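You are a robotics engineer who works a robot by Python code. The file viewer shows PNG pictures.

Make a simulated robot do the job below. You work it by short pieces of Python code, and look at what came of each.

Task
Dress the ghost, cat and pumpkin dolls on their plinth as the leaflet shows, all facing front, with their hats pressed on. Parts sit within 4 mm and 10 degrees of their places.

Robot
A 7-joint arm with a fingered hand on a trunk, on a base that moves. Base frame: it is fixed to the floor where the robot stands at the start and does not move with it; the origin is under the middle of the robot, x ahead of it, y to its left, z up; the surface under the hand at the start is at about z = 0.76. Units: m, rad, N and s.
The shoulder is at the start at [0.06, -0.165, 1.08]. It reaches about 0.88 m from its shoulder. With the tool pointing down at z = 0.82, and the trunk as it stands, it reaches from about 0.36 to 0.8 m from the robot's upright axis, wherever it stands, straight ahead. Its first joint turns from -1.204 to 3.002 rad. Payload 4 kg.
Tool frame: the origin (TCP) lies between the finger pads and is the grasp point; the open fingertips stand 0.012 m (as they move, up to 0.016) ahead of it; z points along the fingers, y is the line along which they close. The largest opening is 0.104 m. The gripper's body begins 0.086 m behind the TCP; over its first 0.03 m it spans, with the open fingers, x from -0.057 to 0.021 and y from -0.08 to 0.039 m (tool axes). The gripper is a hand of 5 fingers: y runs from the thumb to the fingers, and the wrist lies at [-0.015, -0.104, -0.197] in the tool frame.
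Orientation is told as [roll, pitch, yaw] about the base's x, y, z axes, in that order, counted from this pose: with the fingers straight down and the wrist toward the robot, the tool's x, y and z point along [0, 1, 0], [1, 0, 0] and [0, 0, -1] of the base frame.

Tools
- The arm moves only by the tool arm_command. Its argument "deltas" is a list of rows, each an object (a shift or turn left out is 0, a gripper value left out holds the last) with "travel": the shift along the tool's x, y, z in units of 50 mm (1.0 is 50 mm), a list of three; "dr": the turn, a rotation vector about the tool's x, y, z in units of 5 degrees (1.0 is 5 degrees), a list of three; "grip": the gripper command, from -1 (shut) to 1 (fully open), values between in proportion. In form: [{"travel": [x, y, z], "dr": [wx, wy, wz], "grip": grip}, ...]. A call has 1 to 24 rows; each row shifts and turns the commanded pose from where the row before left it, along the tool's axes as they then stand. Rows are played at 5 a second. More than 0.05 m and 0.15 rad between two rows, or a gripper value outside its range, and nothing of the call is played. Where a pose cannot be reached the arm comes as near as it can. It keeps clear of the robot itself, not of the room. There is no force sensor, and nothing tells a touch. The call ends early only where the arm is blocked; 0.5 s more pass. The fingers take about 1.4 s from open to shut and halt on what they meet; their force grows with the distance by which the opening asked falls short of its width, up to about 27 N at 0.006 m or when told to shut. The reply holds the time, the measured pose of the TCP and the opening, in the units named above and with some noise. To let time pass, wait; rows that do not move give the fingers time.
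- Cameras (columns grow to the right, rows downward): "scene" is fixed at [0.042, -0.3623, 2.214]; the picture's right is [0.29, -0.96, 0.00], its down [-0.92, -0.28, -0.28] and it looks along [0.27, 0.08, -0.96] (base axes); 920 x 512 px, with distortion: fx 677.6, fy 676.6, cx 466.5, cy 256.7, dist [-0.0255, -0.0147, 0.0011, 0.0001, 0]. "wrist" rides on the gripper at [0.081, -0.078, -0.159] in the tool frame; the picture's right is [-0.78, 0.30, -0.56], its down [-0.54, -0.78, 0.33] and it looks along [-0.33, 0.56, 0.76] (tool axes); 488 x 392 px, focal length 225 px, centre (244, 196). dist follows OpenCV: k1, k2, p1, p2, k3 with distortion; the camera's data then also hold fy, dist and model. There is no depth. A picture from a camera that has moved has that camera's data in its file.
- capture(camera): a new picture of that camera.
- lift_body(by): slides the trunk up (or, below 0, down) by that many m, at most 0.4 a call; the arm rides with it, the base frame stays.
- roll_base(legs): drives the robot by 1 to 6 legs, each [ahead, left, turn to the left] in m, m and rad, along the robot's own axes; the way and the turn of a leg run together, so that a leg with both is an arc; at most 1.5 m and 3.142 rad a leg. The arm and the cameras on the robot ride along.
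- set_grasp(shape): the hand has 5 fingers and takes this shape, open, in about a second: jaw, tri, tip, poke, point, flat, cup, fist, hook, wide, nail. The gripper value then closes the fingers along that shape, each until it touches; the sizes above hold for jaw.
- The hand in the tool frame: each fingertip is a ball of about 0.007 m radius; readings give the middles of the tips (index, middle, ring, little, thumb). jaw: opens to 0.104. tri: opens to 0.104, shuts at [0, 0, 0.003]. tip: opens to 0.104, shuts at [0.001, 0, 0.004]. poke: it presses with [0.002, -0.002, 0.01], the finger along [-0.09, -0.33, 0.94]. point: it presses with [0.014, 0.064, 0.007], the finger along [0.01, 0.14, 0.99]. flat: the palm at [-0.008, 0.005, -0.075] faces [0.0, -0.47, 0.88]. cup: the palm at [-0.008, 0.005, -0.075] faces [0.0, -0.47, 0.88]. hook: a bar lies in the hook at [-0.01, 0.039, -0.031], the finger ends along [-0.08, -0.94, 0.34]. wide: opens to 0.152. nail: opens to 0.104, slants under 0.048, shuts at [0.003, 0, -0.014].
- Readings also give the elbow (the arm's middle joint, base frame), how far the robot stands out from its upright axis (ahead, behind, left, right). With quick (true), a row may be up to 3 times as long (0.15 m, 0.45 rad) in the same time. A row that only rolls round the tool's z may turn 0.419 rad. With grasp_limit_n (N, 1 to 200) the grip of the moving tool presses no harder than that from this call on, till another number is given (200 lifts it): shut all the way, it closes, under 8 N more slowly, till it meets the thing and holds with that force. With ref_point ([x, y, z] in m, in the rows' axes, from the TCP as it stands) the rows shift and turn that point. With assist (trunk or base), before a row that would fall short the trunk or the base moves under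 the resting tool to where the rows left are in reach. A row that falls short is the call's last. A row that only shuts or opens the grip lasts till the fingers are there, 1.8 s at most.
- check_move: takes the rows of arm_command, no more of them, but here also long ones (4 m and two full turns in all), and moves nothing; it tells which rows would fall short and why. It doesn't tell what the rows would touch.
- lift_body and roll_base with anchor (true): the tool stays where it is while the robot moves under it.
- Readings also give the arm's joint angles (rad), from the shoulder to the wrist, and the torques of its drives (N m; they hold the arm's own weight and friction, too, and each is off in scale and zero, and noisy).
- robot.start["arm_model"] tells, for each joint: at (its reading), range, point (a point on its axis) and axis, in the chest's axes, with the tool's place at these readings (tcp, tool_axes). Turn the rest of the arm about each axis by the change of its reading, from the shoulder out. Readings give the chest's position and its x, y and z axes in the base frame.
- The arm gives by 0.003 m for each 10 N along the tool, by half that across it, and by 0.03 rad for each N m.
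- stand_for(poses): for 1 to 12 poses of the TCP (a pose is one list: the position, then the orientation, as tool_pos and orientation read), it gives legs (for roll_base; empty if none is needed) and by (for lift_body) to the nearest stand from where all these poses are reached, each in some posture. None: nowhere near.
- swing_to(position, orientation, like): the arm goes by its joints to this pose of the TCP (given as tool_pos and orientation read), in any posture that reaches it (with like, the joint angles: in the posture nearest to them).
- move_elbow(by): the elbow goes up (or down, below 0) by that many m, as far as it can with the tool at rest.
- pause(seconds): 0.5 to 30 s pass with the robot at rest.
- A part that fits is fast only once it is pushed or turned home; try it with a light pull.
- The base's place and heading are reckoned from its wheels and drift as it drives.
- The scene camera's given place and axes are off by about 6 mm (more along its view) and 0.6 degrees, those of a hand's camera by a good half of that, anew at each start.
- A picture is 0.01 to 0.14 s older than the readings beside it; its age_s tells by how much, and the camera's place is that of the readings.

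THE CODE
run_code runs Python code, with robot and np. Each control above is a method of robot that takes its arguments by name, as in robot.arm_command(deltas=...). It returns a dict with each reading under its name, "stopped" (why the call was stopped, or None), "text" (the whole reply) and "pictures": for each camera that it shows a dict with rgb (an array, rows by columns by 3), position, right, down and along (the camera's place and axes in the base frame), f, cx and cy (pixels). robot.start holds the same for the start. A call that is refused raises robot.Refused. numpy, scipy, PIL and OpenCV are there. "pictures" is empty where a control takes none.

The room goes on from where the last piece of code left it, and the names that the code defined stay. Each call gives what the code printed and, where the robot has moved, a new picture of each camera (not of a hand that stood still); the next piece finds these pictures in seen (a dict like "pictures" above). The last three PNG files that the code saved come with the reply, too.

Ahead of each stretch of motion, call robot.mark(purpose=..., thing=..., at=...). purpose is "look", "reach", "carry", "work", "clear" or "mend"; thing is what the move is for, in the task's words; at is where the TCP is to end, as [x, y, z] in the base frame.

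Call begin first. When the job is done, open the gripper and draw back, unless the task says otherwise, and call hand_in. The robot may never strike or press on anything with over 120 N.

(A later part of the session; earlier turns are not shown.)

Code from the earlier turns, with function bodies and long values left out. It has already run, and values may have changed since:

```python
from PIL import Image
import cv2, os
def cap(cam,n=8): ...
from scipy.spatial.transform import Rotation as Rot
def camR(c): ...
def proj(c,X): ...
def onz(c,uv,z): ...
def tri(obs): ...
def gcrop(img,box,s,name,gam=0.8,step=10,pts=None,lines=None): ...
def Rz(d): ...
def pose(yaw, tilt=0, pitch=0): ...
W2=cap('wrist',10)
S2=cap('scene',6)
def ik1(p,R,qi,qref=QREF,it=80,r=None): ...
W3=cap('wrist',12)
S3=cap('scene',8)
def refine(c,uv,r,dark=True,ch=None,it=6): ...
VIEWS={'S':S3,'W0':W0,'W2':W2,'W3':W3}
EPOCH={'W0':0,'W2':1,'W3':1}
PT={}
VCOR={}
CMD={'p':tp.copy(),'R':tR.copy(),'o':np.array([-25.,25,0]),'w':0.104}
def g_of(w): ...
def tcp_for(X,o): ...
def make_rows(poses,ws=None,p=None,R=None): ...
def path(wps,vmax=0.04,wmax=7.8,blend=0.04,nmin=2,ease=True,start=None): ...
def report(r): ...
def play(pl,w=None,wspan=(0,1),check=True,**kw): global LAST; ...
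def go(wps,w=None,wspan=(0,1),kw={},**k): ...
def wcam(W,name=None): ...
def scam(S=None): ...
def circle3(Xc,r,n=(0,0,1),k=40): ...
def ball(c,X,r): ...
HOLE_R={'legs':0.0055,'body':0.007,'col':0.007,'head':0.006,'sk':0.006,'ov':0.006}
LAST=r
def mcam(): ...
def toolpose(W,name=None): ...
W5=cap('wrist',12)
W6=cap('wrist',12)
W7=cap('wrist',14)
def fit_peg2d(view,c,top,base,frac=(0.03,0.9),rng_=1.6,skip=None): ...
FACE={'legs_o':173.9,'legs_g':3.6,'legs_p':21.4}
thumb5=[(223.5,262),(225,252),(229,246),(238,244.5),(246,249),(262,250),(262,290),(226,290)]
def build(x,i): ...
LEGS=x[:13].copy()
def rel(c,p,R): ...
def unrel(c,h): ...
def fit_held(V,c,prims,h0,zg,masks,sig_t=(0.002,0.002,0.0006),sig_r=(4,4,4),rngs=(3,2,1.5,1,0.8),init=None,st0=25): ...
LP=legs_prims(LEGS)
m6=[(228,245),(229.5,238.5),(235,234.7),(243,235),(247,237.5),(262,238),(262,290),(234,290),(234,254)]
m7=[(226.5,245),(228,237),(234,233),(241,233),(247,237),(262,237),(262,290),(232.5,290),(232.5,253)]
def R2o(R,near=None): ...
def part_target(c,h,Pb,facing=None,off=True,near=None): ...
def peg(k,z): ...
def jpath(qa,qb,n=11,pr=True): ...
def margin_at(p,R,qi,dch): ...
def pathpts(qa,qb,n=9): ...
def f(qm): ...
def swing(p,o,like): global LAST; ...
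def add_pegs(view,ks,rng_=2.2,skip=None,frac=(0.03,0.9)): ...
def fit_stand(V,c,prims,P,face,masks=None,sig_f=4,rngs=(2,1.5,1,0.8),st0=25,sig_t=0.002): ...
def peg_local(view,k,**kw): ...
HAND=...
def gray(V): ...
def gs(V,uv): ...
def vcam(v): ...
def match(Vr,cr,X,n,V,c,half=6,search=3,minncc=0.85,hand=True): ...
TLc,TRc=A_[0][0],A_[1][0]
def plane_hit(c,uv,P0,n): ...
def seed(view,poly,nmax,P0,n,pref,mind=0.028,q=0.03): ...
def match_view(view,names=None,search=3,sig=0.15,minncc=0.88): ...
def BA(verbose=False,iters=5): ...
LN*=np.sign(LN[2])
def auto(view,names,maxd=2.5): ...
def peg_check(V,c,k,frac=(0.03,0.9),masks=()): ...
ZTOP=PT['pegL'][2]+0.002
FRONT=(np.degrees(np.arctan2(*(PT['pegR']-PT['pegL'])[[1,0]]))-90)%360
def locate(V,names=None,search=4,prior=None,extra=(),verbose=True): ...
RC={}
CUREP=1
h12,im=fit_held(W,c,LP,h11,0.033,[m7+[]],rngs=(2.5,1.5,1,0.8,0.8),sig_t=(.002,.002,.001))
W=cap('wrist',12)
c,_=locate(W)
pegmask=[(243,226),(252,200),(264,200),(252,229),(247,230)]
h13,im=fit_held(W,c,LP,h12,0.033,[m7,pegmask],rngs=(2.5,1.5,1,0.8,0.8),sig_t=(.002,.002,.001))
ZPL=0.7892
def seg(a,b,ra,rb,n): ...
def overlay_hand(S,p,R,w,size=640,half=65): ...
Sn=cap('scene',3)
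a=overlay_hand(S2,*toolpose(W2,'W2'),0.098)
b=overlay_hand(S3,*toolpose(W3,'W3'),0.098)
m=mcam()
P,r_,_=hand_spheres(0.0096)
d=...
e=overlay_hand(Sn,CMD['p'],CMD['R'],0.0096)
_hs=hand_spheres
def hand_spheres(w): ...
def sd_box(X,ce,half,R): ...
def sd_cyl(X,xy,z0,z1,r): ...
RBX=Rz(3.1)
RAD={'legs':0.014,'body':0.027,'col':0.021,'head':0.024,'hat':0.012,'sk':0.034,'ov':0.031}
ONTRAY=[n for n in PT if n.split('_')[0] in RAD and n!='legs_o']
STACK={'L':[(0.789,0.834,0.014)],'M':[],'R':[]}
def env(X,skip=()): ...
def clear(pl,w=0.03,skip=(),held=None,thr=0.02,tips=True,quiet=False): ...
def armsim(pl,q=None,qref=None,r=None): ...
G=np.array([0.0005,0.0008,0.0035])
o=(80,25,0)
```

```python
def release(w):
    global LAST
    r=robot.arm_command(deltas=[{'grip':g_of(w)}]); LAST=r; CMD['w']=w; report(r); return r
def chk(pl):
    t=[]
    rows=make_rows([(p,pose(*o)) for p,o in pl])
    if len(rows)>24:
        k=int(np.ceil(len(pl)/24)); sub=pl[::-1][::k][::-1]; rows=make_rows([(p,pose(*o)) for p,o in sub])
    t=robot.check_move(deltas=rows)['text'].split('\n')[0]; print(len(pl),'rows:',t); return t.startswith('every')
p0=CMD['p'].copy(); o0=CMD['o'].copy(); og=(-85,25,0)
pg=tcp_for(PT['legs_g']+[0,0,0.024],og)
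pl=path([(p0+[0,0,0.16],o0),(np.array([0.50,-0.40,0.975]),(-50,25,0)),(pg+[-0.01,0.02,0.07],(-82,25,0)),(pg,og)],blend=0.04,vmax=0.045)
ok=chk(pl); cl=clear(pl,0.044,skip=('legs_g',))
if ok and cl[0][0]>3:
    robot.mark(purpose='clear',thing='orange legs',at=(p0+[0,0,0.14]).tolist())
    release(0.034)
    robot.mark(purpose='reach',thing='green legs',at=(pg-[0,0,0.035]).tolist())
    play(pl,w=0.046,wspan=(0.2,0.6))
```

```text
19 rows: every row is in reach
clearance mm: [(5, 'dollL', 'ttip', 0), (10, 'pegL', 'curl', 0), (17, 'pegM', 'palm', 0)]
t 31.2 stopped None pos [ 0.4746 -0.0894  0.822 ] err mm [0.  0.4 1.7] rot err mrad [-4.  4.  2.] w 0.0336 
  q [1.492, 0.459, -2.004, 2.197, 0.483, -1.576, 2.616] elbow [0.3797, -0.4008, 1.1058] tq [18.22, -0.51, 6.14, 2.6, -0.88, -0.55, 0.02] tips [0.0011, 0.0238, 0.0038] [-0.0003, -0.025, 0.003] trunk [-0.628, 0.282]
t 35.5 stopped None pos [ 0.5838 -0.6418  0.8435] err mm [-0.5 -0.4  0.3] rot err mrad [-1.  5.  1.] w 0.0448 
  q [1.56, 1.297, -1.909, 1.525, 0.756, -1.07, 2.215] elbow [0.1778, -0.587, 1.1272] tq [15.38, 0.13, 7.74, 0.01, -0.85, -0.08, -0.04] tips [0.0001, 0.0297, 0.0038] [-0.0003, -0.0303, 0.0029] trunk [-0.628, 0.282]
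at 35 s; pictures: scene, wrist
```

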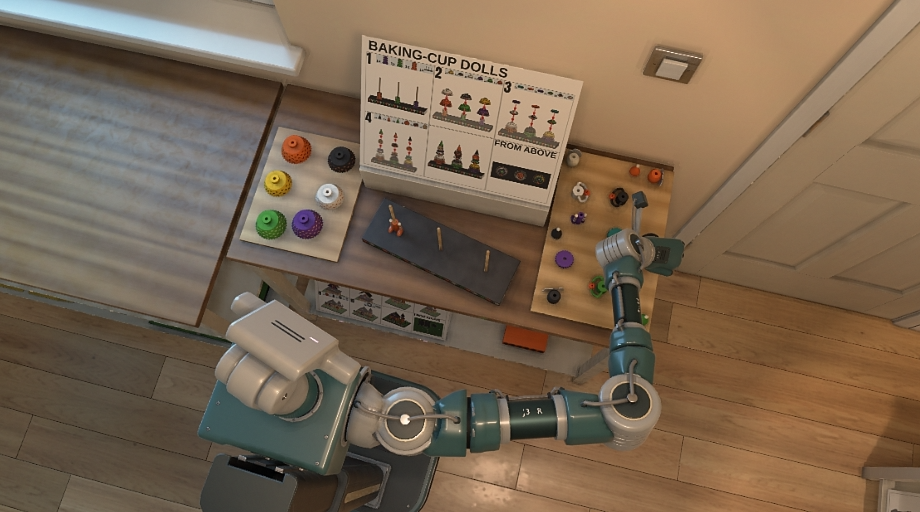

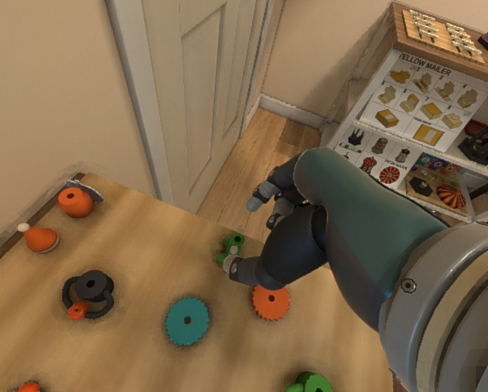

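```python
def newview(name,n=12):
    V=cap('wrist',n); VIEWS[name]=V; EPOCH[name]=CUREP; return V
W11=newview('W11')
auto('W11',['legs_g','body_k','col_o','col_t','head_pump','hat_o'],3)
BA(); RC.clear(); print(VCOR['W11']*1e3,PT['legs_g'])
c=vcam('W11'); pp,RR=toolpose(W11,'W11'); print('tool-cmd',(pp-CMD['p'])*1e3)
thumbm=[(219,268),(222,258),(228,253.5),(238,253),(244,256),(262,254),(262,290),(224,290),(224,276)]
p_,f_,im=fit_stand(W11,c,LP,PT['legs_g']-[0,0,LEGS[0]],FACE['legs_g'],[thumbm])
Image.fromarray(np.hstack([im,cv2.resize(gcrop(W11['rgbf'],(5,160,165,320),4,None),(640,640))])).save('a.png')
```

```text
{'legs_g': [1.1, -0.6], 'body_k': [2.0, -0.6], 'col_o': [1.3, -0.7], 'col_t': [1.5, -0.6], 'head_pump': [1.7, -0.6], 'hat_o': [2.4, -0.5]}
cost 130.8 obs 696 params 298 wrist [-2.   4.8 -8.5  1.7 -2.9  1.8  0. ] +- [0.9 1.  1.7 1.4 1.4 1.5 0.7]
[ 0.2215  0.236  -0.0491  0.4865 -0.239   0.2942] [ 0.5856 -0.642   0.8165]
tool-cmd [-2.1089  0.705  -0.4591]
standing at [ 0.5857 -0.6419  0.7717] shift [0.08 0.1 ] facing 5.2 res 0.12
at 35 s; pictures: a.png
```

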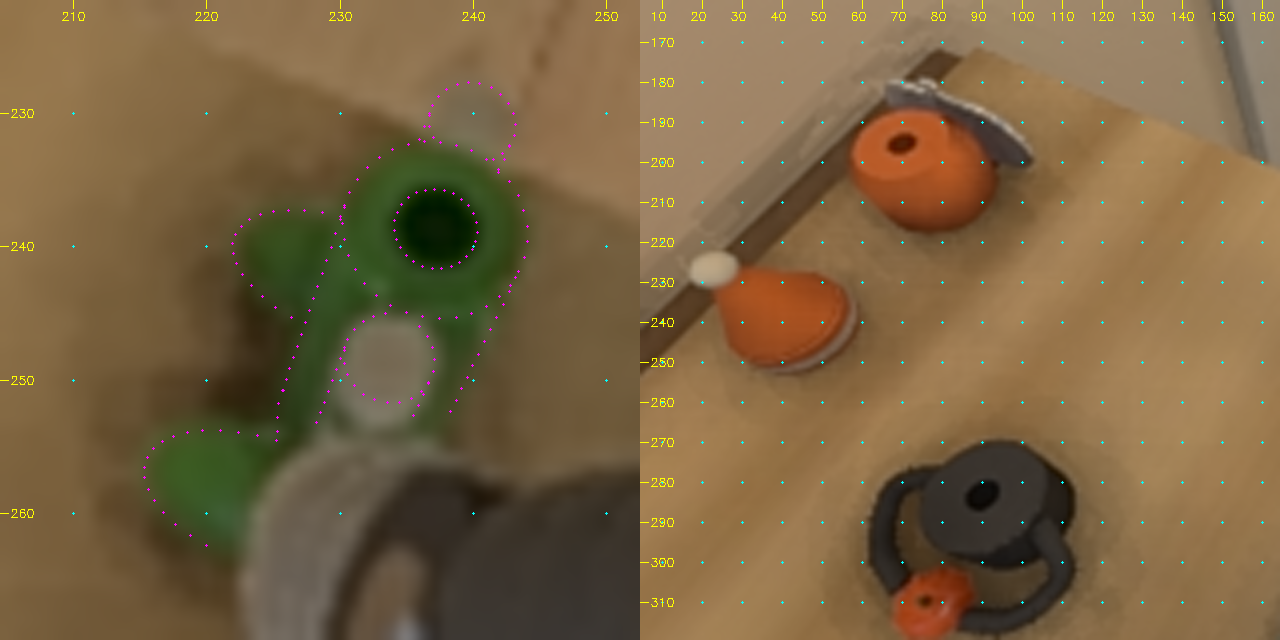

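```python
c5=vcam('W5'); p5,f5,_=fit_stand(W5,c5,LP,PT['legs_o']-[0,0,LEGS[0]],FACE['legs_o'],[thumb5]); h5=rel(c5,p5,Rz(f5))
h6,_=fit_held(W6,c5,LP,h5,0.033,[m6]); h7,_=fit_held(W7,vcam('W7'),LP,h6,0.033,[m7],rngs=(2.5,1.5,1,.8,.8),sig_t=(.002,.002,.0004))
def held_in_tool(h): return unrel(mcam(),h)
for h in (h6,h7):
    p,R=held_in_tool(h); t=(0.0035-p[2])/R[2,2]; print('pinch centre',p+t*R[:,2],'height on part',t)
def tool_of(c):
    m=mcam(); R=camR(c)@camR(m).T; return c['position']-R@m['position'],R
def aim(c,X,o=None,Gp=None):
    """command that puts the pinch centre at X"""
    Gp=G if Gp is None else Gp; p,R=tool_of(c); o=CMD['o'] if o is None else np.array((list(o)+[0,0])[:3],float)
    Rw=pose(*o)@CMD['R'].T
    return np.array(X)+Rw@(CMD['p']-(p+R@Gp)),o
```

```text
standing at [ 0.4684 -0.6473  0.7718] shift [-0.02  0.1 ] facing 175.5 res 0.12
held shift mm [ 2.13 -1.33  0.15] rot deg [0.63 2.18 2.58] sd [0.23 0.13 0.53] [0.31 0.38 0.53] res 0.18
  axis [ 0.0382 -0.0101  0.9992] facing 178.1 bottom [ 0.4692 -0.6483  0.7719]
held shift mm [0.68 0.9  0.23] rot deg [ 2.61  0.97 -2.23] sd [0.2  0.12 0.48] [0.26 0.31 0.56] res 0.19
  axis [ 0.0581 -0.0573  0.9967] facing 172.1 bottom [ 0.4645 -0.1244  0.952 ]
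pinch centre [-0.0016 -0.0014  0.0035] height on part 0.028497329038781143
pinch centre [-0.0002 -0.0014  0.0035] height on part 0.028850017123534268
at 35 s; pictures: none, as the robot has not moved
```

```python
G=np.array([-0.0008,-0.001,0.0035])
c=vcam('W11'); pg,og=aim(c,p_+[0,0,0.032],(f_-90,25,0)); print(pg-CMD['p'])
r=go([(pg+[0,0,0.02],og),(pg,og)],vmax=0.016,blend=0.005,w=0.042)
```

```text
[ 0.0028 -0.0023 -0.0355]
t 36.6 stopped None pos [ 0.5882 -0.6431  0.8077] err mm [ 1.1  0.6 -0. ] rot err mrad [-2.  2. -3.] w 0.0427 
  q [1.477, 1.251, -1.916, 1.459, 0.721, -0.998, 2.278] elbow [0.1937, -0.5815, 1.1194] tq [14.93, 0.59, 6.99, -0.76, -0.85, -0.11, 0.04] tips [-0.0006, 0.0279, 0.0042] [0.0002, -0.0292, 0.0034] trunk [-0.628, 0.282]
at 37 s; pictures: scene, wrist
```

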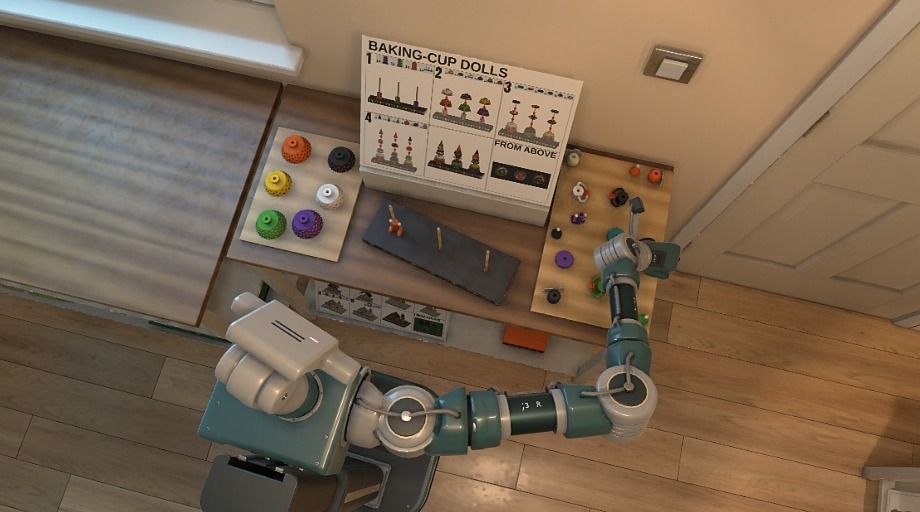

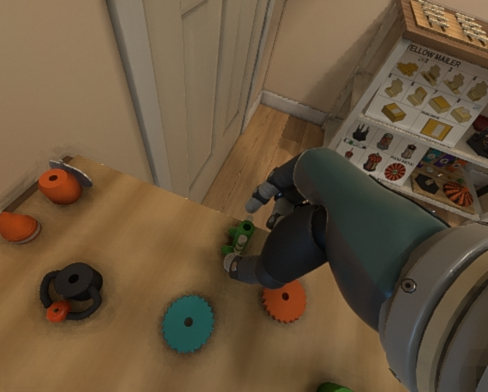

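```python
W12=newview('W12')
auto('W12',['legs_g','body_k','col_o','col_t','head_pump'],3)
BA(); RC.clear(); c=vcam('W12')
thumbm=[(220,268),(222,257),(228,251.5),(238,251),(244,254),(262,252),(262,290),(224,290),(224,276)]
p_,f_,im=fit_stand(W12,c,LP,PT['legs_g']-[0,0,LEGS[0]],FACE['legs_g'],[thumbm])
pg2,_=aim(c,p_+[0,0,0.032]); print('remaining mm (tool axes)',CMD['R'].T@(pg2-CMD['p'])*1e3,(pg2-CMD['p'])*1e3)
Xg=p_+[0,0,0.032]; yv=CMD['R'][:,1]
b=gcrop(W12['rgbf'],(205,190,290,275),640/85,None,lines=[proj(c,[Xg-yv*0.03,Xg+yv*0.03]),ball(c,Xg+yv*0.028,0.0065),ball(c,Xg-yv*0.028,0.007)])
Image.fromarray(np.hstack([im,cv2.resize(b,(640,640))])).save('a.png')
```

```text
{'legs_g': [-1.6, 0.5], 'body_k': [-2.1, 0.7], 'col_o': [-1.5, 0.8], 'col_t': [-1.8, 1.0], 'head_pump': [-1.7, 0.3]}
cost 132.7 obs 706 params 304 wrist [-2.   4.6 -8.   1.9 -2.9  1.7  0. ] +- [0.8 0.9 1.7 1.4 1.4 1.5 0.7]
standing at [ 0.5862 -0.6419  0.7714] shift [0.07 0.15] facing 4.9 res 0.13
remaining mm (tool axes) [-0.5894  0.4329 -0.4986] [-0.7027 -0.4984  0.2028]
at 37 s; pictures: a.png
```

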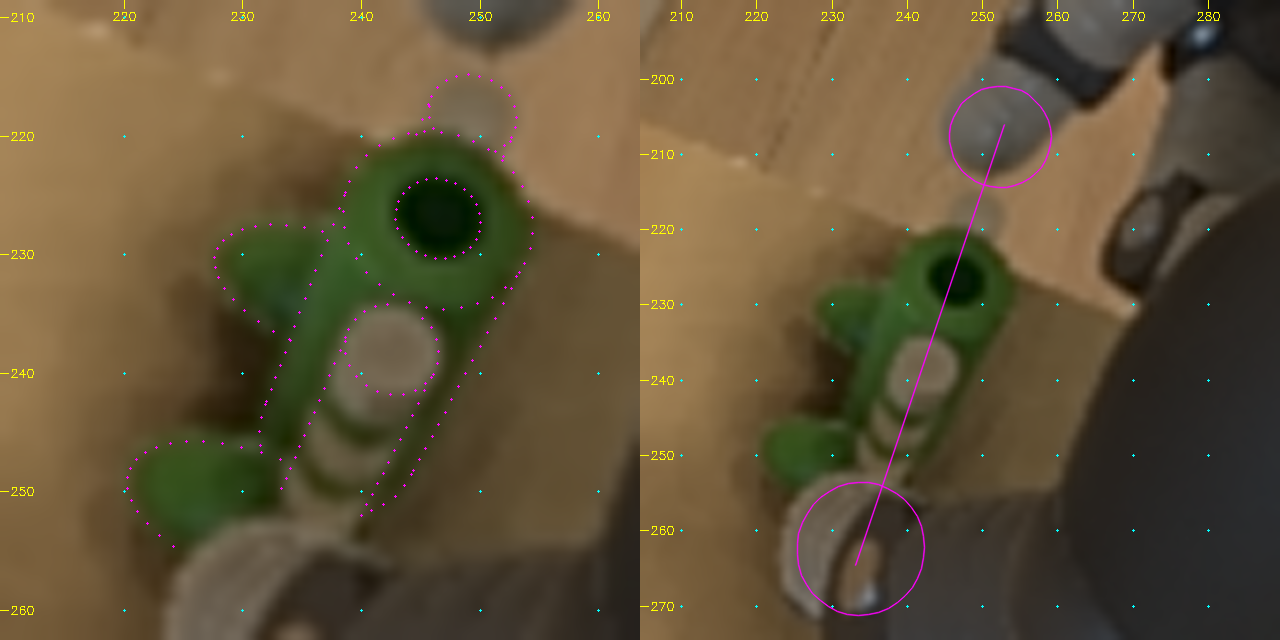

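```python
def nudge_close(p,o=None,n=8,wpre=None):
    global LAST
    o=CMD['o'] if o is None else o
    rows=make_rows([(p,pose(*o))],[wpre])+[{'grip':-1}]
    r=robot.arm_command(deltas=rows,grasp_limit_n=n); LAST=r; CMD.update(p=np.array(p),o=np.array(o,float),R=pose(*o),w=0.0); report(r); return r
hpre=rel(c,p_,Rz(f_))
nudge_close(pg2,wpre=0.036)
```

```text
t 38.5 stopped None pos [ 0.5864 -0.6445  0.8088] err mm [-0.  -0.3  0.9] rot err mrad [-2.  2. -3.] w 0.0221 
  q [1.478, 1.253, -1.916, 1.461, 0.723, -1.0, 2.274] elbow [0.1901, -0.584, 1.119] tq [15.01, 0.66, 7.08, -0.55, -0.82, -0.06, 0.02] tips [-0.0001, 0.0161, 0.004] [0.0003, -0.0197, 0.003] trunk [-0.628, 0.282]
at 39 s; pictures: scene, wrist
```

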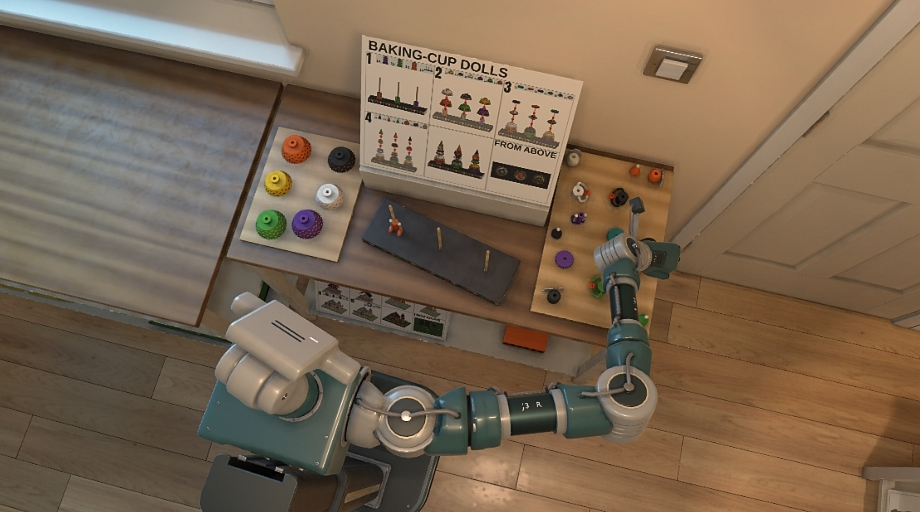

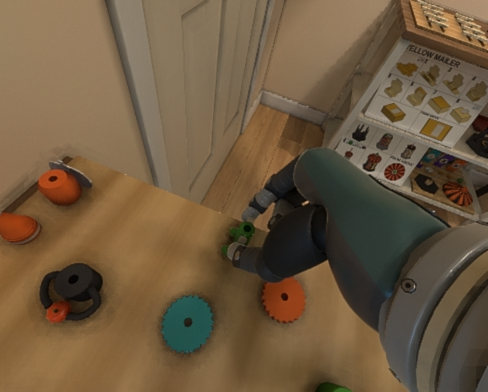

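```python
W13=newview('W13'); VCOR['W13']=VCOR['W12'].copy()
auto('W13',['body_k','col_o','col_t','head_pump'],3); BA(); RC.clear(); c=vcam('W13')
hpre=rel(c,p_,Rz(f_))
mS=[(223,258),(225,248),(231,242.5),(241,242),(246,245),(262,244),(262,290),(228,290),(228,266)]
mSi=[(238,222),(240,205),(262,205),(258,222),(250,221)]
hg,im=fit_held(W13,c,LP,hpre,0.032,[mS,mSi])
Image.fromarray(np.hstack([im,gcrop(W13['rgbf'],(205,195,285,275),8,None)])).save('a.png')
```

```text
{'body_k': [1.1, 0.0], 'col_o': [1.7, -0.2], 'col_t': [1.6, 0.1], 'head_pump': [0.6, -0.4]}
cost 134.3 obs 714 params 310 wrist [-2.1  4.6 -8.   2.  -2.8  1.7 -0. ] +- [0.8 0.9 1.7 1.4 1.4 1.5 0.6]
held shift mm [-1.15 -0.22 -0.16] rot deg [-0.55  0.25 -2.85] sd [0.06 0.3  0.59] [0.34 0.24 0.5 ] res 0.16
  axis [0.0046 0.0094 0.9999] facing 2.0 bottom [ 0.5849 -0.6425  0.7713]
at 39 s; pictures: a.png
```

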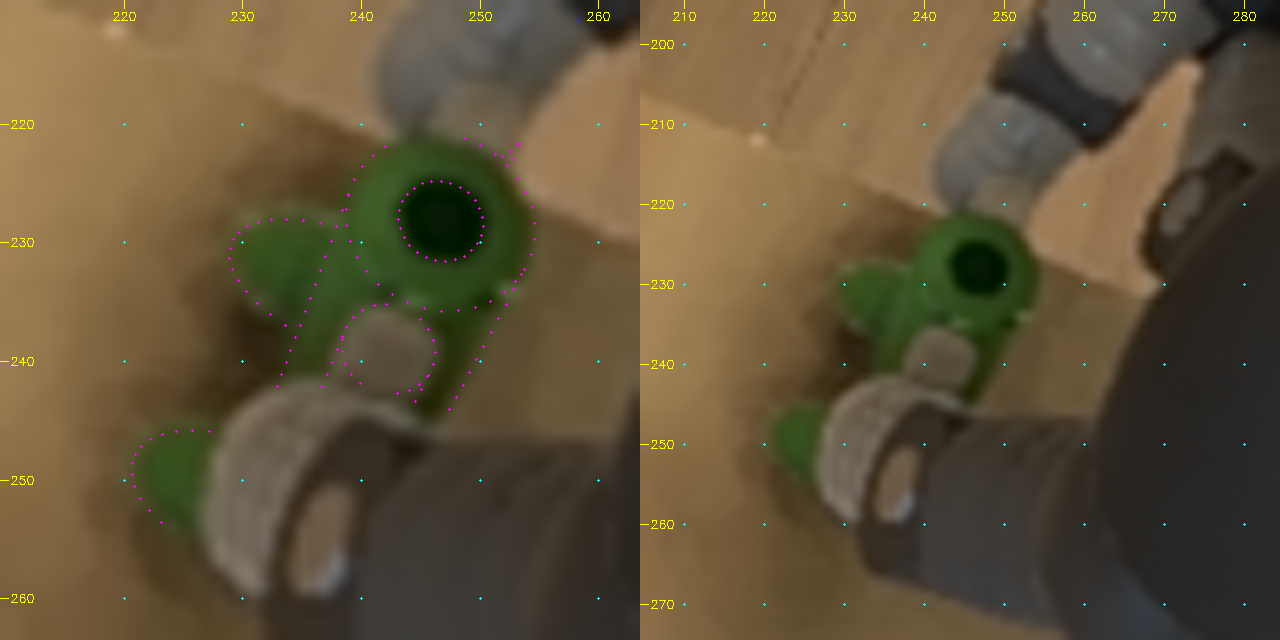

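```python
def held_spheres(h,spec):
    p,R=held_in_tool(h); return [(p+R@np.array(x),r) for x,r in spec]
def place_cmd(c,h,Pb,facing=None,yaw=None,near=None):
    """as part_target, but for a big turn: the command offset is not turned along"""
    p,R=held_in_tool(h); pt,Rt=tool_of(c)
    Rw=CMD['R']@R; ax=np.cross(Rw[:,2],[0,0,1]); Ru=Rot.from_rotvec(ax/max(np.linalg.norm(ax),1e-9)*np.arcsin(np.linalg.norm(ax))).as_matrix()
    Rn=Ru@Rw
    dy=(facing-np.degrees(np.arctan2(Rn[1,0],Rn[0,0]))) if facing is not None else yaw-R2o(Ru@CMD['R'])[0]
    Rc=Rz(dy)@Ru@CMD['R']; return np.array(Pb)-Rc@p,R2o(Rc,near if near is not None else yaw)
ONTRAY.remove('legs_g')
pa,oa=place_cmd(c,hg,peg('M',ZTOP+0.014),FRONT,near=80); print(pa,oa)
p0=CMD['p'].copy(); o0=CMD['o'].copy()
pl=path([(p0+[0,0,0.08],o0),(np.array([0.50,-0.47,0.99]),(-15,25,0)),(pa+[0.003,-0.02,0.02],oa-[6,0,0]),(pa,oa)],blend=0.04,vmax=0.042,wmax=8.1)
ok=chk(pl+[(pa-[0,0,0.07],oa),(pa-[0,0,0.152],oa)]); cl=clear(pl,0.022,held=held_spheres(hg,[((0,0,.01),.012)]))
if ok:
    robot.mark(purpose='carry',thing='green legs',at=(pa-[0,0,0.152]).tolist()); play(pl)
```

```text
[ 0.4535 -0.1951  0.9773] [83.1925 25.0341  0.4487]
26 rows: every row is in reach
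clearance mm: [(10, 'pegM', 'held', 23), (19, 'table', 'held', 0)]
t 43.8 stopped None pos [ 0.4526 -0.1942  0.977 ] err mm [-0.9  0.9 -0.3] rot err mrad [0. 3. 2.] w 0.0217 
  q [1.707, 0.89, -1.696, 1.691, 2.374, -1.285, -0.634] elbow [0.2951, -0.5171, 1.1599] tq [18.95, -0.8, 8.08, 0.05, 0.96, 0.53, 0.08] tips [-0.0005, 0.0167, 0.0038] [0.0, -0.0188, 0.0026] trunk [-0.628, 0.282]
at 44 s; pictures: scene, wrist
```

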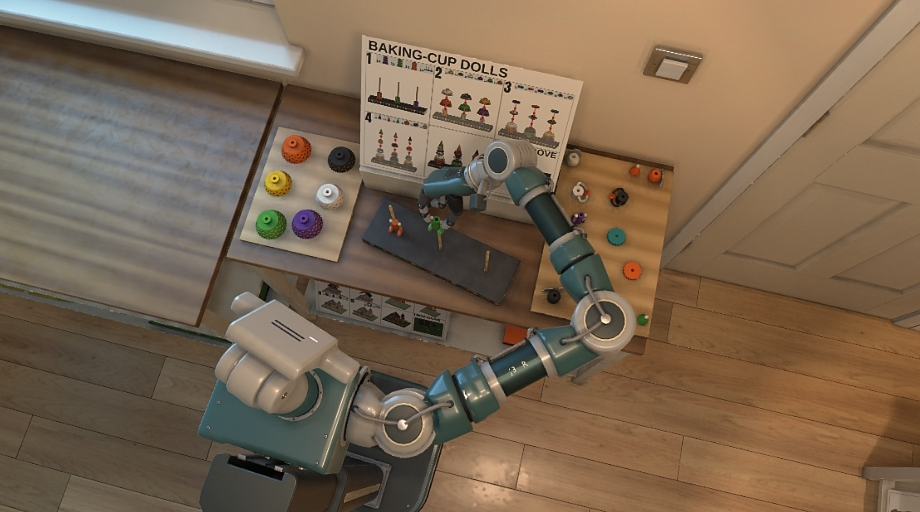

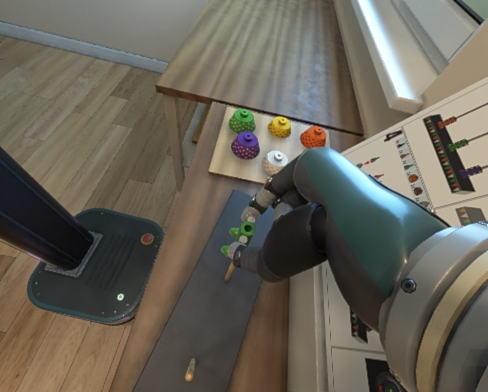

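```python
W14=newview('W14')
match_view('W14',search=3); ims=add_pegs('W14','R'); auto('W14',['sk_o','sk_g','sk_p','ov_w','ov_y'],3)
BA(); RC.clear(); c=vcam('W14'); print(VCOR['W14']*1e3,PT['pegM'])
peg_check(W14,c,'M',(0.3,0.92))
hg2,im=fit_held(W14,c,LP,hg,0.032,[mS,mSi],sig_t=(.002,.002,.0004))
b=gcrop(W14['rgbf'],(150,230,310,390),4,None,step=20,lines=[proj(c,circle3(PT['pegM0'],.003)),proj(c,circle3(PT['pegR0'],.003)),proj(c,circle3(PT['pegR'],.003))])
Image.fromarray(np.hstack([im,b])).save('a.png')
S=cap('scene',8); p,R=unrel(c,hg2); cs=scam()
uv=proj(cs,p+R@[0,0,LEGS[0]]); print('scene hole',uv,refine(S,uv,2.3)-uv)
gcrop(S['rgbf'],(375,195,465,260),14,'b.png',pts=[uv])
```

```text
W14 5 mean [ 1.25 -0.15] sd [0.4  0.18]
W14 R top [188.59 375.83] vs [-1.16  1.71] base [-0.49 -0.12] r 3.04 77
{'sk_o': [0.3, -0.2], 'sk_g': [-0.0, -0.3], 'sk_p': [-0.0, -0.2], 'ov_w': [0.1, -0.2], 'ov_y': [-0.0, -0.3]}
cost 140.4 obs 736 params 316 wrist [-1.5  4.5 -7.5  1.4 -3.5  1.8 -0.1] +- [0.6 0.9 1.4 1.1 1.2 1.3 0.6]
[ 0.1579  0.4333 -0.92   -0.7129  0.0554  0.4488] [ 0.4541 -0.1965  0.9247]
peg M seen offset along [ 0.98 -0.22  0.  ] mm: -0.23 -0.5 n 36
held shift mm [0.47 0.41 0.23] rot deg [ 0.26  1.04 -0.45] sd [0.07 0.23 0.49] [0.24 0.24 0.47] res 0.15
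  axis [ 0.0228 -0.0041  0.9997] facing 169.8 bottom [ 0.452  -0.1942  0.9394]
scene hole [435.9203 218.8695] [0.1555 0.0339]
at 44 s; pictures: a.png, b.png
```

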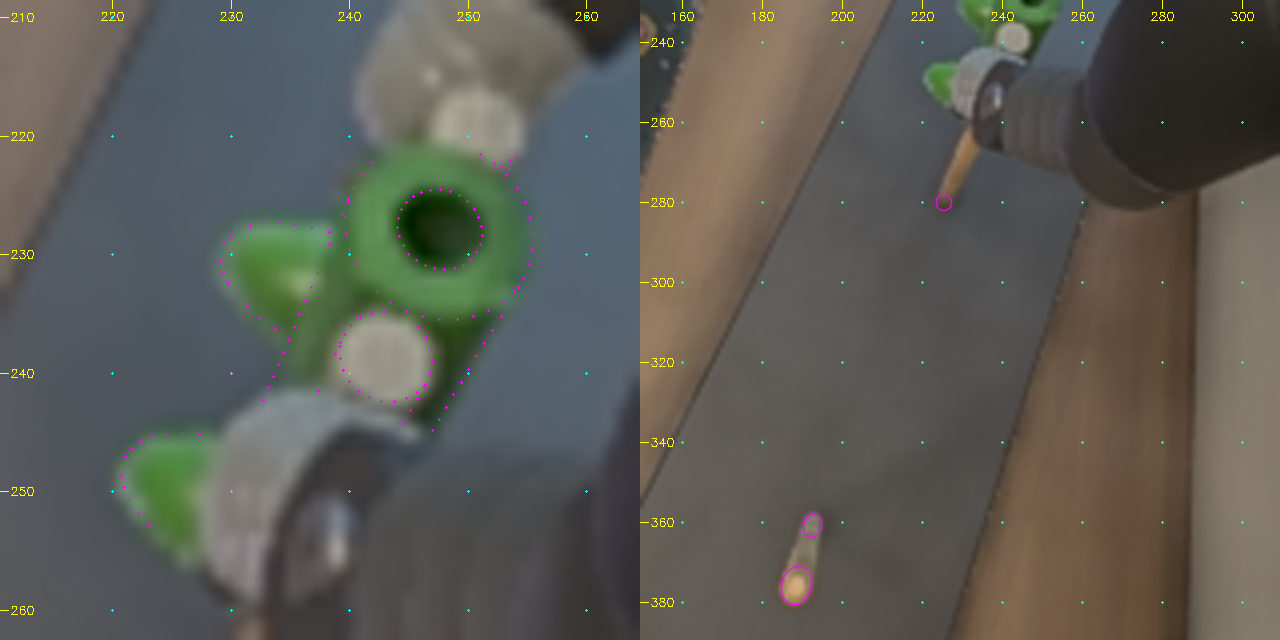

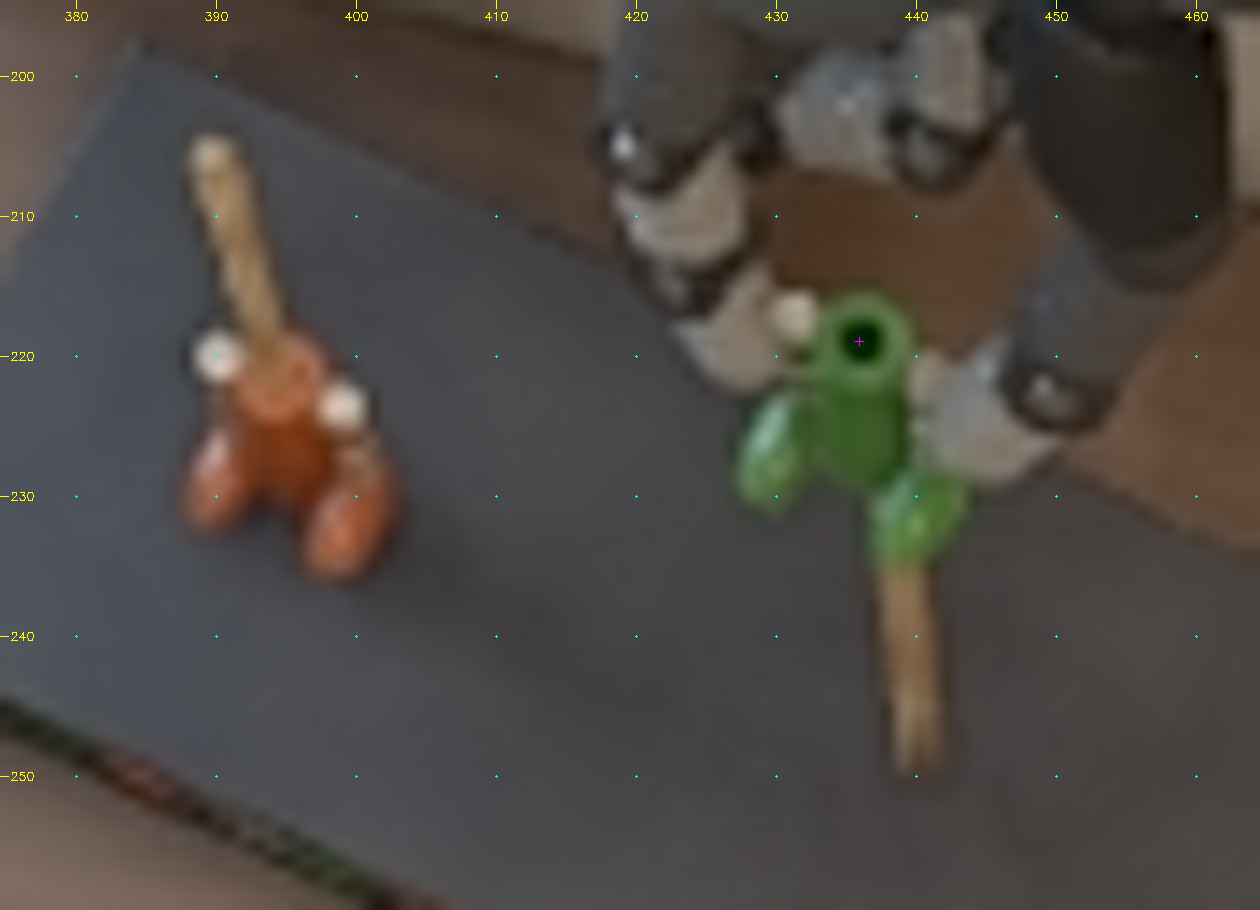

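```python
def start_on(c,h,k,facing,z_entry=None,depth=0.008,dxy=(0,0)):
    z=ZTOP if z_entry is None else z_entry
    pa,oa=part_target(c,h,peg(k,z)+[dxy[0],dxy[1],0],facing); print('move',((pa-CMD['p'])*1e3).round(1),(oa-CMD['o']).round(1))
    h0=CMD['p'][2]-pa[2]
    zs=[z_ for z_ in (0.020,0.012) if z_<h0-0.004]+[min(h0,0.006),min(h0,0.003),0.0]+list(np.linspace(0,-depth,int(np.ceil(depth/0.004))+1)[1:])
    return play([(pa+[0,0,z_],oa) for z_ in zs])
r=start_on(c,hg2,'M',FRONT,dxy=(-0.0002,0.0))
```

```text
move [  1.1  -2.2 -12.9] [ 0.4 -1.3  0.1]
t 45.1 stopped None pos [ 0.4549 -0.196   0.9563] err mm [ 0.3  1.3 -0.2] rot err mrad [3. 3. 1.] w 0.0217 
  q [1.682, 0.895, -1.721, 1.7, 2.346, -1.246, -0.675] elbow [0.2933, -0.5174, 1.1553] tq [19.25, -0.36, 7.78, 0.03, 0.85, 0.35, -0.02] tips [-0.0005, 0.0167, 0.0038] [0.0, -0.0188, 0.0026] trunk [-0.628, 0.282]
at 45 s; pictures: scene, wrist
```

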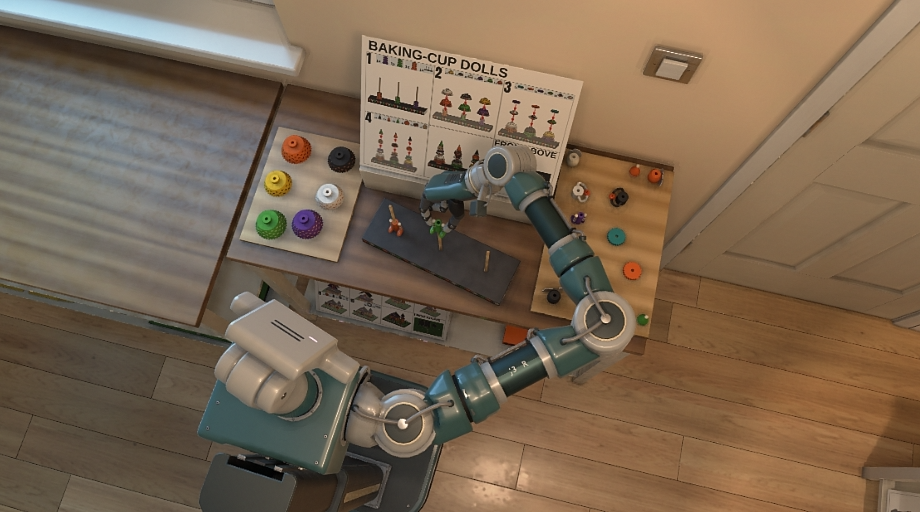

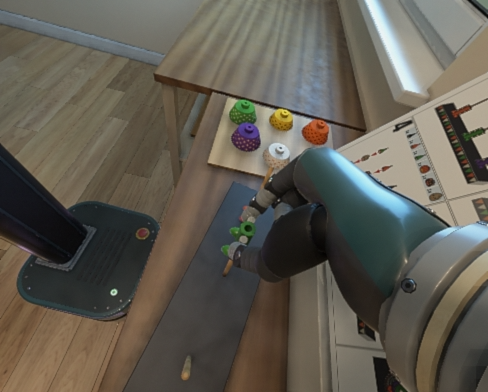

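```python
def hole_obs(V,names,c=None,maxd=3):
    c=c or wcam(V); out=[]
    for n in names:
        uv=proj(c,PT[n]); k=n.split('_')[0]; depth=(PT[n]-c['position'])@c['along']
        if depth<0.05 or not(8<uv[0]<480 and 8<uv[1]<384) or cv2.pointPolygonTest(np.array(HAND,np.float32),(float(uv[0]),float(uv[1])),True)>-4: continue
        u2=refine(V,uv,0.0058*225/depth,False) if k=='hat' else refine(V,uv,HOLE_R[k]*225/depth*0.85,True)
        if np.linalg.norm(u2-uv)<maxd: out.append((PT[n],u2,0.6 if k in('hat','col') else 0.2))
    return out
def peg_obs(V,ks,c=None):
    c=c or wcam(V); out=[]
    for k in ks:
        uv=proj(c,PT['peg'+k])
        if (PT['peg'+k]-c['position'])@c['along']<0.04 or not(8<uv[0]<480 and 8<uv[1]<384) or cv2.pointPolygonTest(np.array(HAND,np.float32),(float(uv[0]),float(uv[1])),True)>-4: continue
        a,b,rad,ct,w=fit_peg2d(V,c,PT['peg'+k],PT['peg'+k+'0'],rng_=2.2,frac=(0.03,0.5))
        if (w>0.5).sum()>55 and 0.0027<rad<0.0035: out.append((PT['peg'+k],a,0.25))
    return out
SK=['sk_o','sk_g','sk_p','ov_w','ov_y','ov_k']
W=cap('wrist',12); c,_=locate(W,extra=hole_obs(W,SK)+peg_obs(W,'R'))
hg3,im=fit_held(W,c,LP,hg2,0.032,[mS,mSi],sig_t=(.002,.002,.001)); peg_check(W,c,'M',(0.3,0.92)); print(PT['pegM'])
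Image.fromarray(im).save('a.png')
```

```text
located by 9 corr [-0.8 -1.7  0.   0.8  2.2 -1. ] res px 0.042
held shift mm [ 0.12 -0.    0.3 ] rot deg [ 0.89 -0.03  0.12] sd [0.1  0.37 0.8 ] [0.24 0.24 0.46] res 0.16
  axis [-0.0009 -0.0159  0.9999] facing 170.4 bottom [ 0.4542 -0.1963  0.9193]
peg M seen offset along [ 0.97 -0.24  0.  ] mm: -0.33 -0.35 n 31
[ 0.4541 -0.1965  0.9247]
at 45 s; pictures: a.png
```

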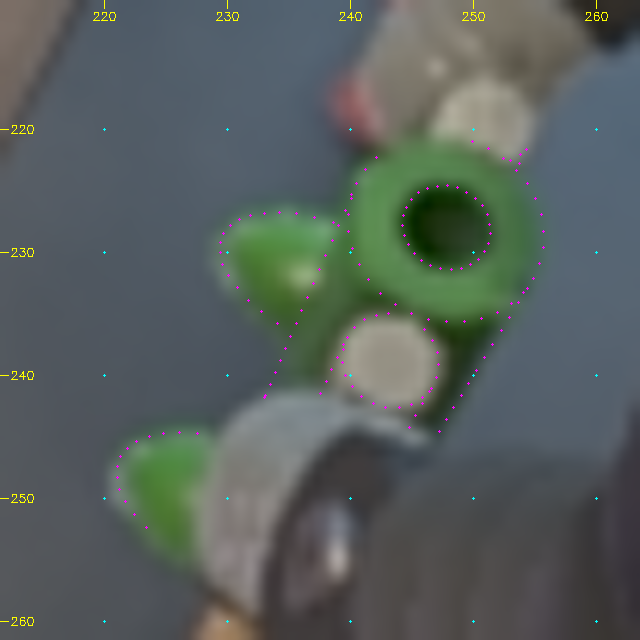

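```python
pb,ob=part_target(c,hg3,peg('M',0.7885)+[-0.0002,0,0],FRONT); ob=(ob+CMD['o'])/2; pb[:2]=(pb[:2]+CMD['p'][:2])/2; print(pb-CMD['p'],ob-CMD['o'])
pl=path([(pb,ob)],vmax=0.016); clear(pl,0.022)
r=play(pl)
```

```text
[-0.0001  0.0002 -0.1308] [-0.2463 -0.0269  0.4958]
clearance mm: [(7, 'pegM', 'itip', 2)]
t 47.5 stopped None pos [ 0.4548 -0.1967  0.8263] err mm [0.3 0.4 0.7] rot err mrad [2. 2. 2.] w 0.0206 
  q [1.471, 0.846, -1.81, 1.621, 2.262, -1.075, -0.845] elbow [0.3105, -0.5091, 1.1022] tq [20.28, 0.04, 7.52, 1.53, 0.8, 0.35, 0.04] tips [0.0001, 0.0184, 0.0041] [0.0, -0.0188, 0.0026] trunk [-0.628, 0.282]
at 47 s; pictures: scene, wrist
```

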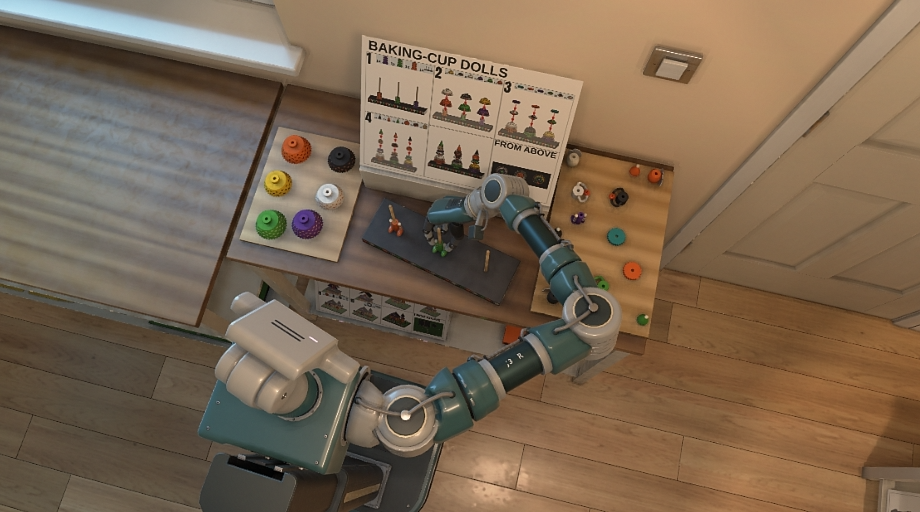

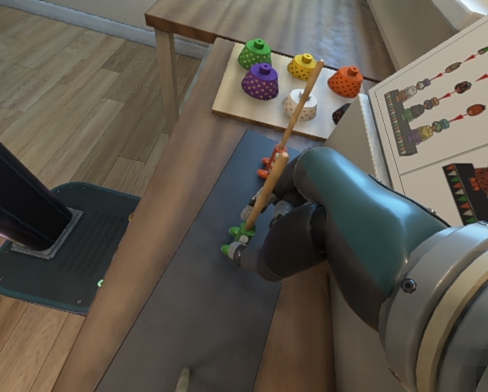

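```python
W=cap('wrist',12); c,_=locate(W,extra=hole_obs(W,SK)+peg_obs(W,'LMR'))
pegmask=[(243,229),(252,200),(264,200),(253,231),(248,233)]
hg4,im=fit_held(W,c,LP,hg3,0.032,[mS,mSi,pegmask],sig_t=(.002,.002,.001)); print(PT['pegM'])
Image.fromarray(im).save('a.png')
STACK['M']=[(0.789,0.834,0.014)]
p0=CMD['p'].copy(); o0=CMD['o'].copy(); og=(FACE['legs_p']-90,25,0)
pg=tcp_for(PT['legs_p']+[0,0,0.022],og)
pl=path([(p0+[0,0,0.16],o0),(np.array([0.49,-0.36,0.975]),(10,25,0)),(pg+[-0.03,-0.005,0.075],(-58,25,0)),(pg,og)],blend=0.04,vmax=0.045,wmax=8.1)
ok=chk(pl); cl=clear(pl,0.044,skip=('legs_p',))
```

```text
located by 9 corr [ 0.7 -0.7 -0.3 -0.7  3.2 -0.7] res px 0.046
held shift mm [-0.24  0.27 -0.06] rot deg [-0.34  0.73  1.37] sd [0.1  0.35 0.83] [0.28 0.26 0.55] res 0.18
  axis [ 0.0131 -0.002   0.9999] facing 171.9 bottom [ 0.4542 -0.1966  0.7896]
[ 0.4541 -0.1965  0.9247]
24 rows: every row is in reach
clearance mm: [(9, 'pegM', 'curl', 0), (11, 'dollM', 'itip', 0)]
at 47 s; pictures: scene, wrist, a.png
```

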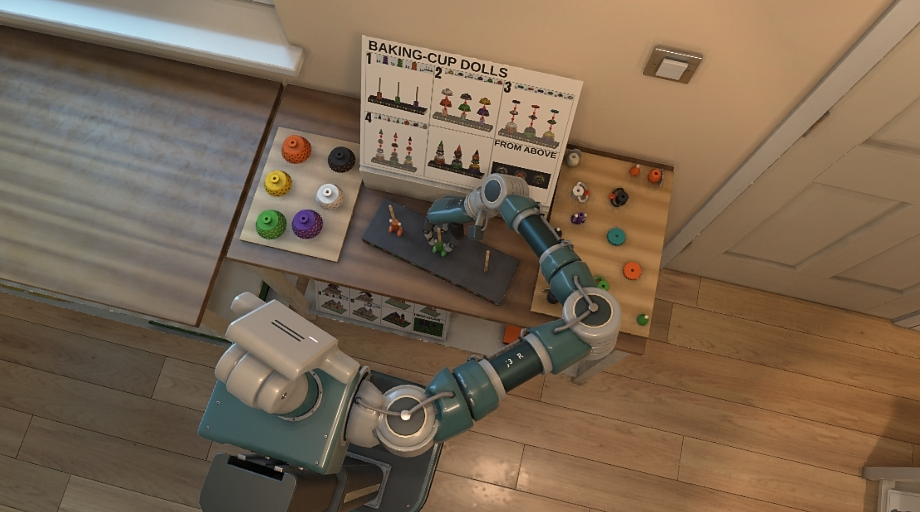

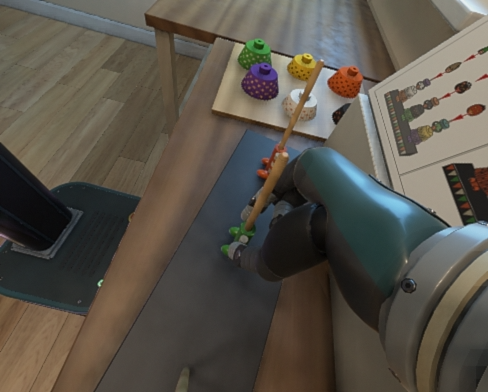

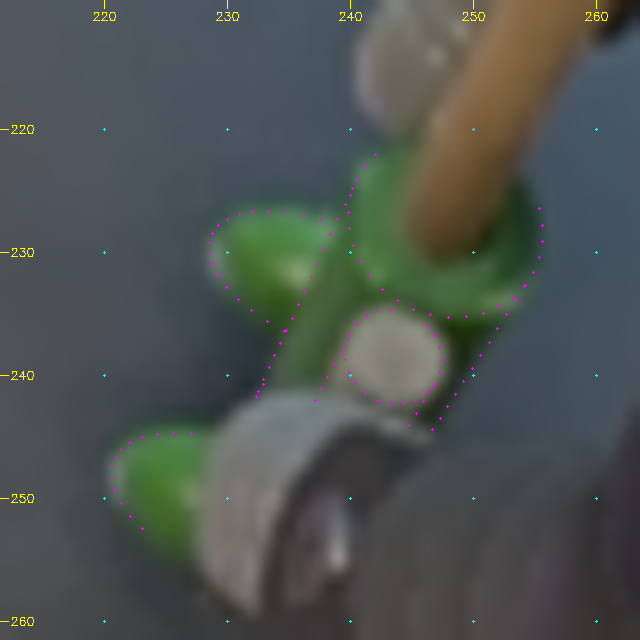

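```python
robot.mark(purpose='clear',thing='green legs',at=(p0+[0,0,0.14]).tolist())
release(0.042)
robot.mark(purpose='reach',thing='purple legs',at=(pg-[0,0,0.035]).tolist())
play(pl,w=0.046,wspan=(0.2,0.6))
```

```text
t 49.2 stopped None pos [ 0.4545 -0.1969  0.8268] err mm [0.  0.2 1.2] rot err mrad [ 4.  2. -2.] w 0.0428 
  q [1.473, 0.848, -1.81, 1.625, 2.262, -1.073, -0.843] elbow [0.3107, -0.5102, 1.1009] tq [19.6, 0.02, 7.52, 1.27, 0.97, 0.17, 0.0] tips [-0.0001, 0.0283, 0.0042] [0.0005, -0.0296, 0.0035] trunk [-0.628, 0.282]
t 54.6 stopped None pos [ 0.6096 -0.4721  0.8419] err mm [1.2 1.6 0.1] rot err mrad [-3.  1. -1.] w 0.0463 
  q [1.607, 1.148, -1.972, 1.775, 0.675, -1.131, 2.304] elbow [0.2264, -0.5676, 1.1299] tq [15.86, -0.47, 7.77, -0.26, -0.76, -0.09, -0.03] tips [0.0002, 0.0297, 0.0041] [0.0002, -0.0304, 0.0028] trunk [-0.628, 0.282]
at 55 s; pictures: scene, wrist
```

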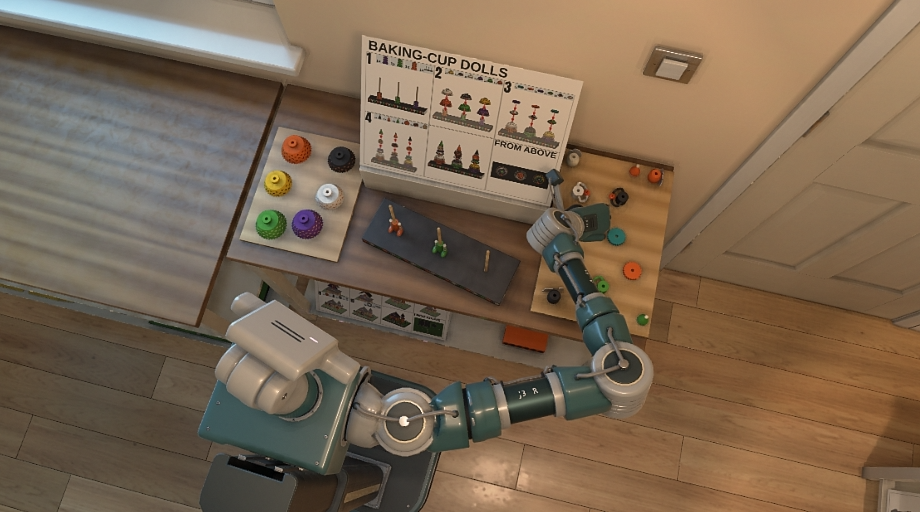

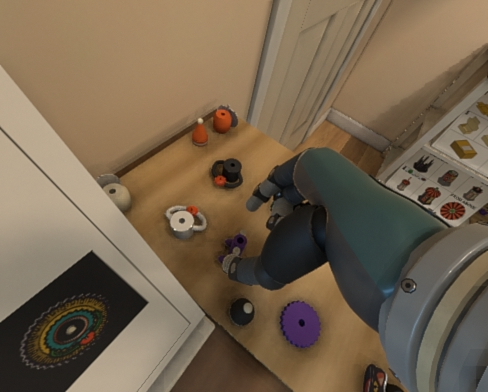

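```python
W15=newview('W15')
def vis(view,names):
    c=vcam(view); out=[]
    for n in names:
        uv=proj(c,PT[n])
        if (PT[n]-c['position'])@c['along']>0.05 and cv2.pointPolygonTest(np.array(HAND,np.float32),(float(uv[0]),float(uv[1])),True)<-4: out.append(n)
    return out
def right_parts(): return [n for n in ONTRAY if n[:2] not in('sk','ov')]
auto('W15',vis('W15',right_parts())+['legs_p'],3); match_view('W15')
BA(); RC.clear(); c=vcam('W15'); print(VCOR['W15']*1e3)
thumbm=[(219,268),(222,258),(228,253.5),(238,253),(244,256),(262,254),(262,290),(224,290),(224,276)]
p_,f_,im=fit_stand(W15,c,LP,PT['legs_p']-[0,0,LEGS[0]],FACE['legs_p'],[thumbm])
Image.fromarray(im).save('a.png')
gcrop(W15['rgbf'],(0,100,260,330),5,'b.png',step=20)
```

```text
{'body_k': [-0.4, -0.9], 'body_w': [-0.5, -1.0], 'col_p': [-0.9, -0.4], 'hat_o': [-0.6, -1.1], 'head_ghost': [-0.4, -1.1], 'head_pump': [-0.2, -0.7], 'legs_p': [-0.8, -0.9]}
W15 1 mean [ 1.49 -2.53] sd [0. 0.]
cost 150.8 obs 752 params 322 wrist [-1.8  4.7 -7.6  1.7 -2.7  2.2  0.2] +- [0.6 0.9 1.4 1.  1.1 1.3 0.6]
[-0.2443  0.6025  0.0878 -0.5754  2.5849 -0.3928]
standing at [ 0.6089 -0.4719  0.7712] shift [-0.09  0.36] facing 20.8 res 0.17
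at 55 s; pictures: a.png, b.png
```

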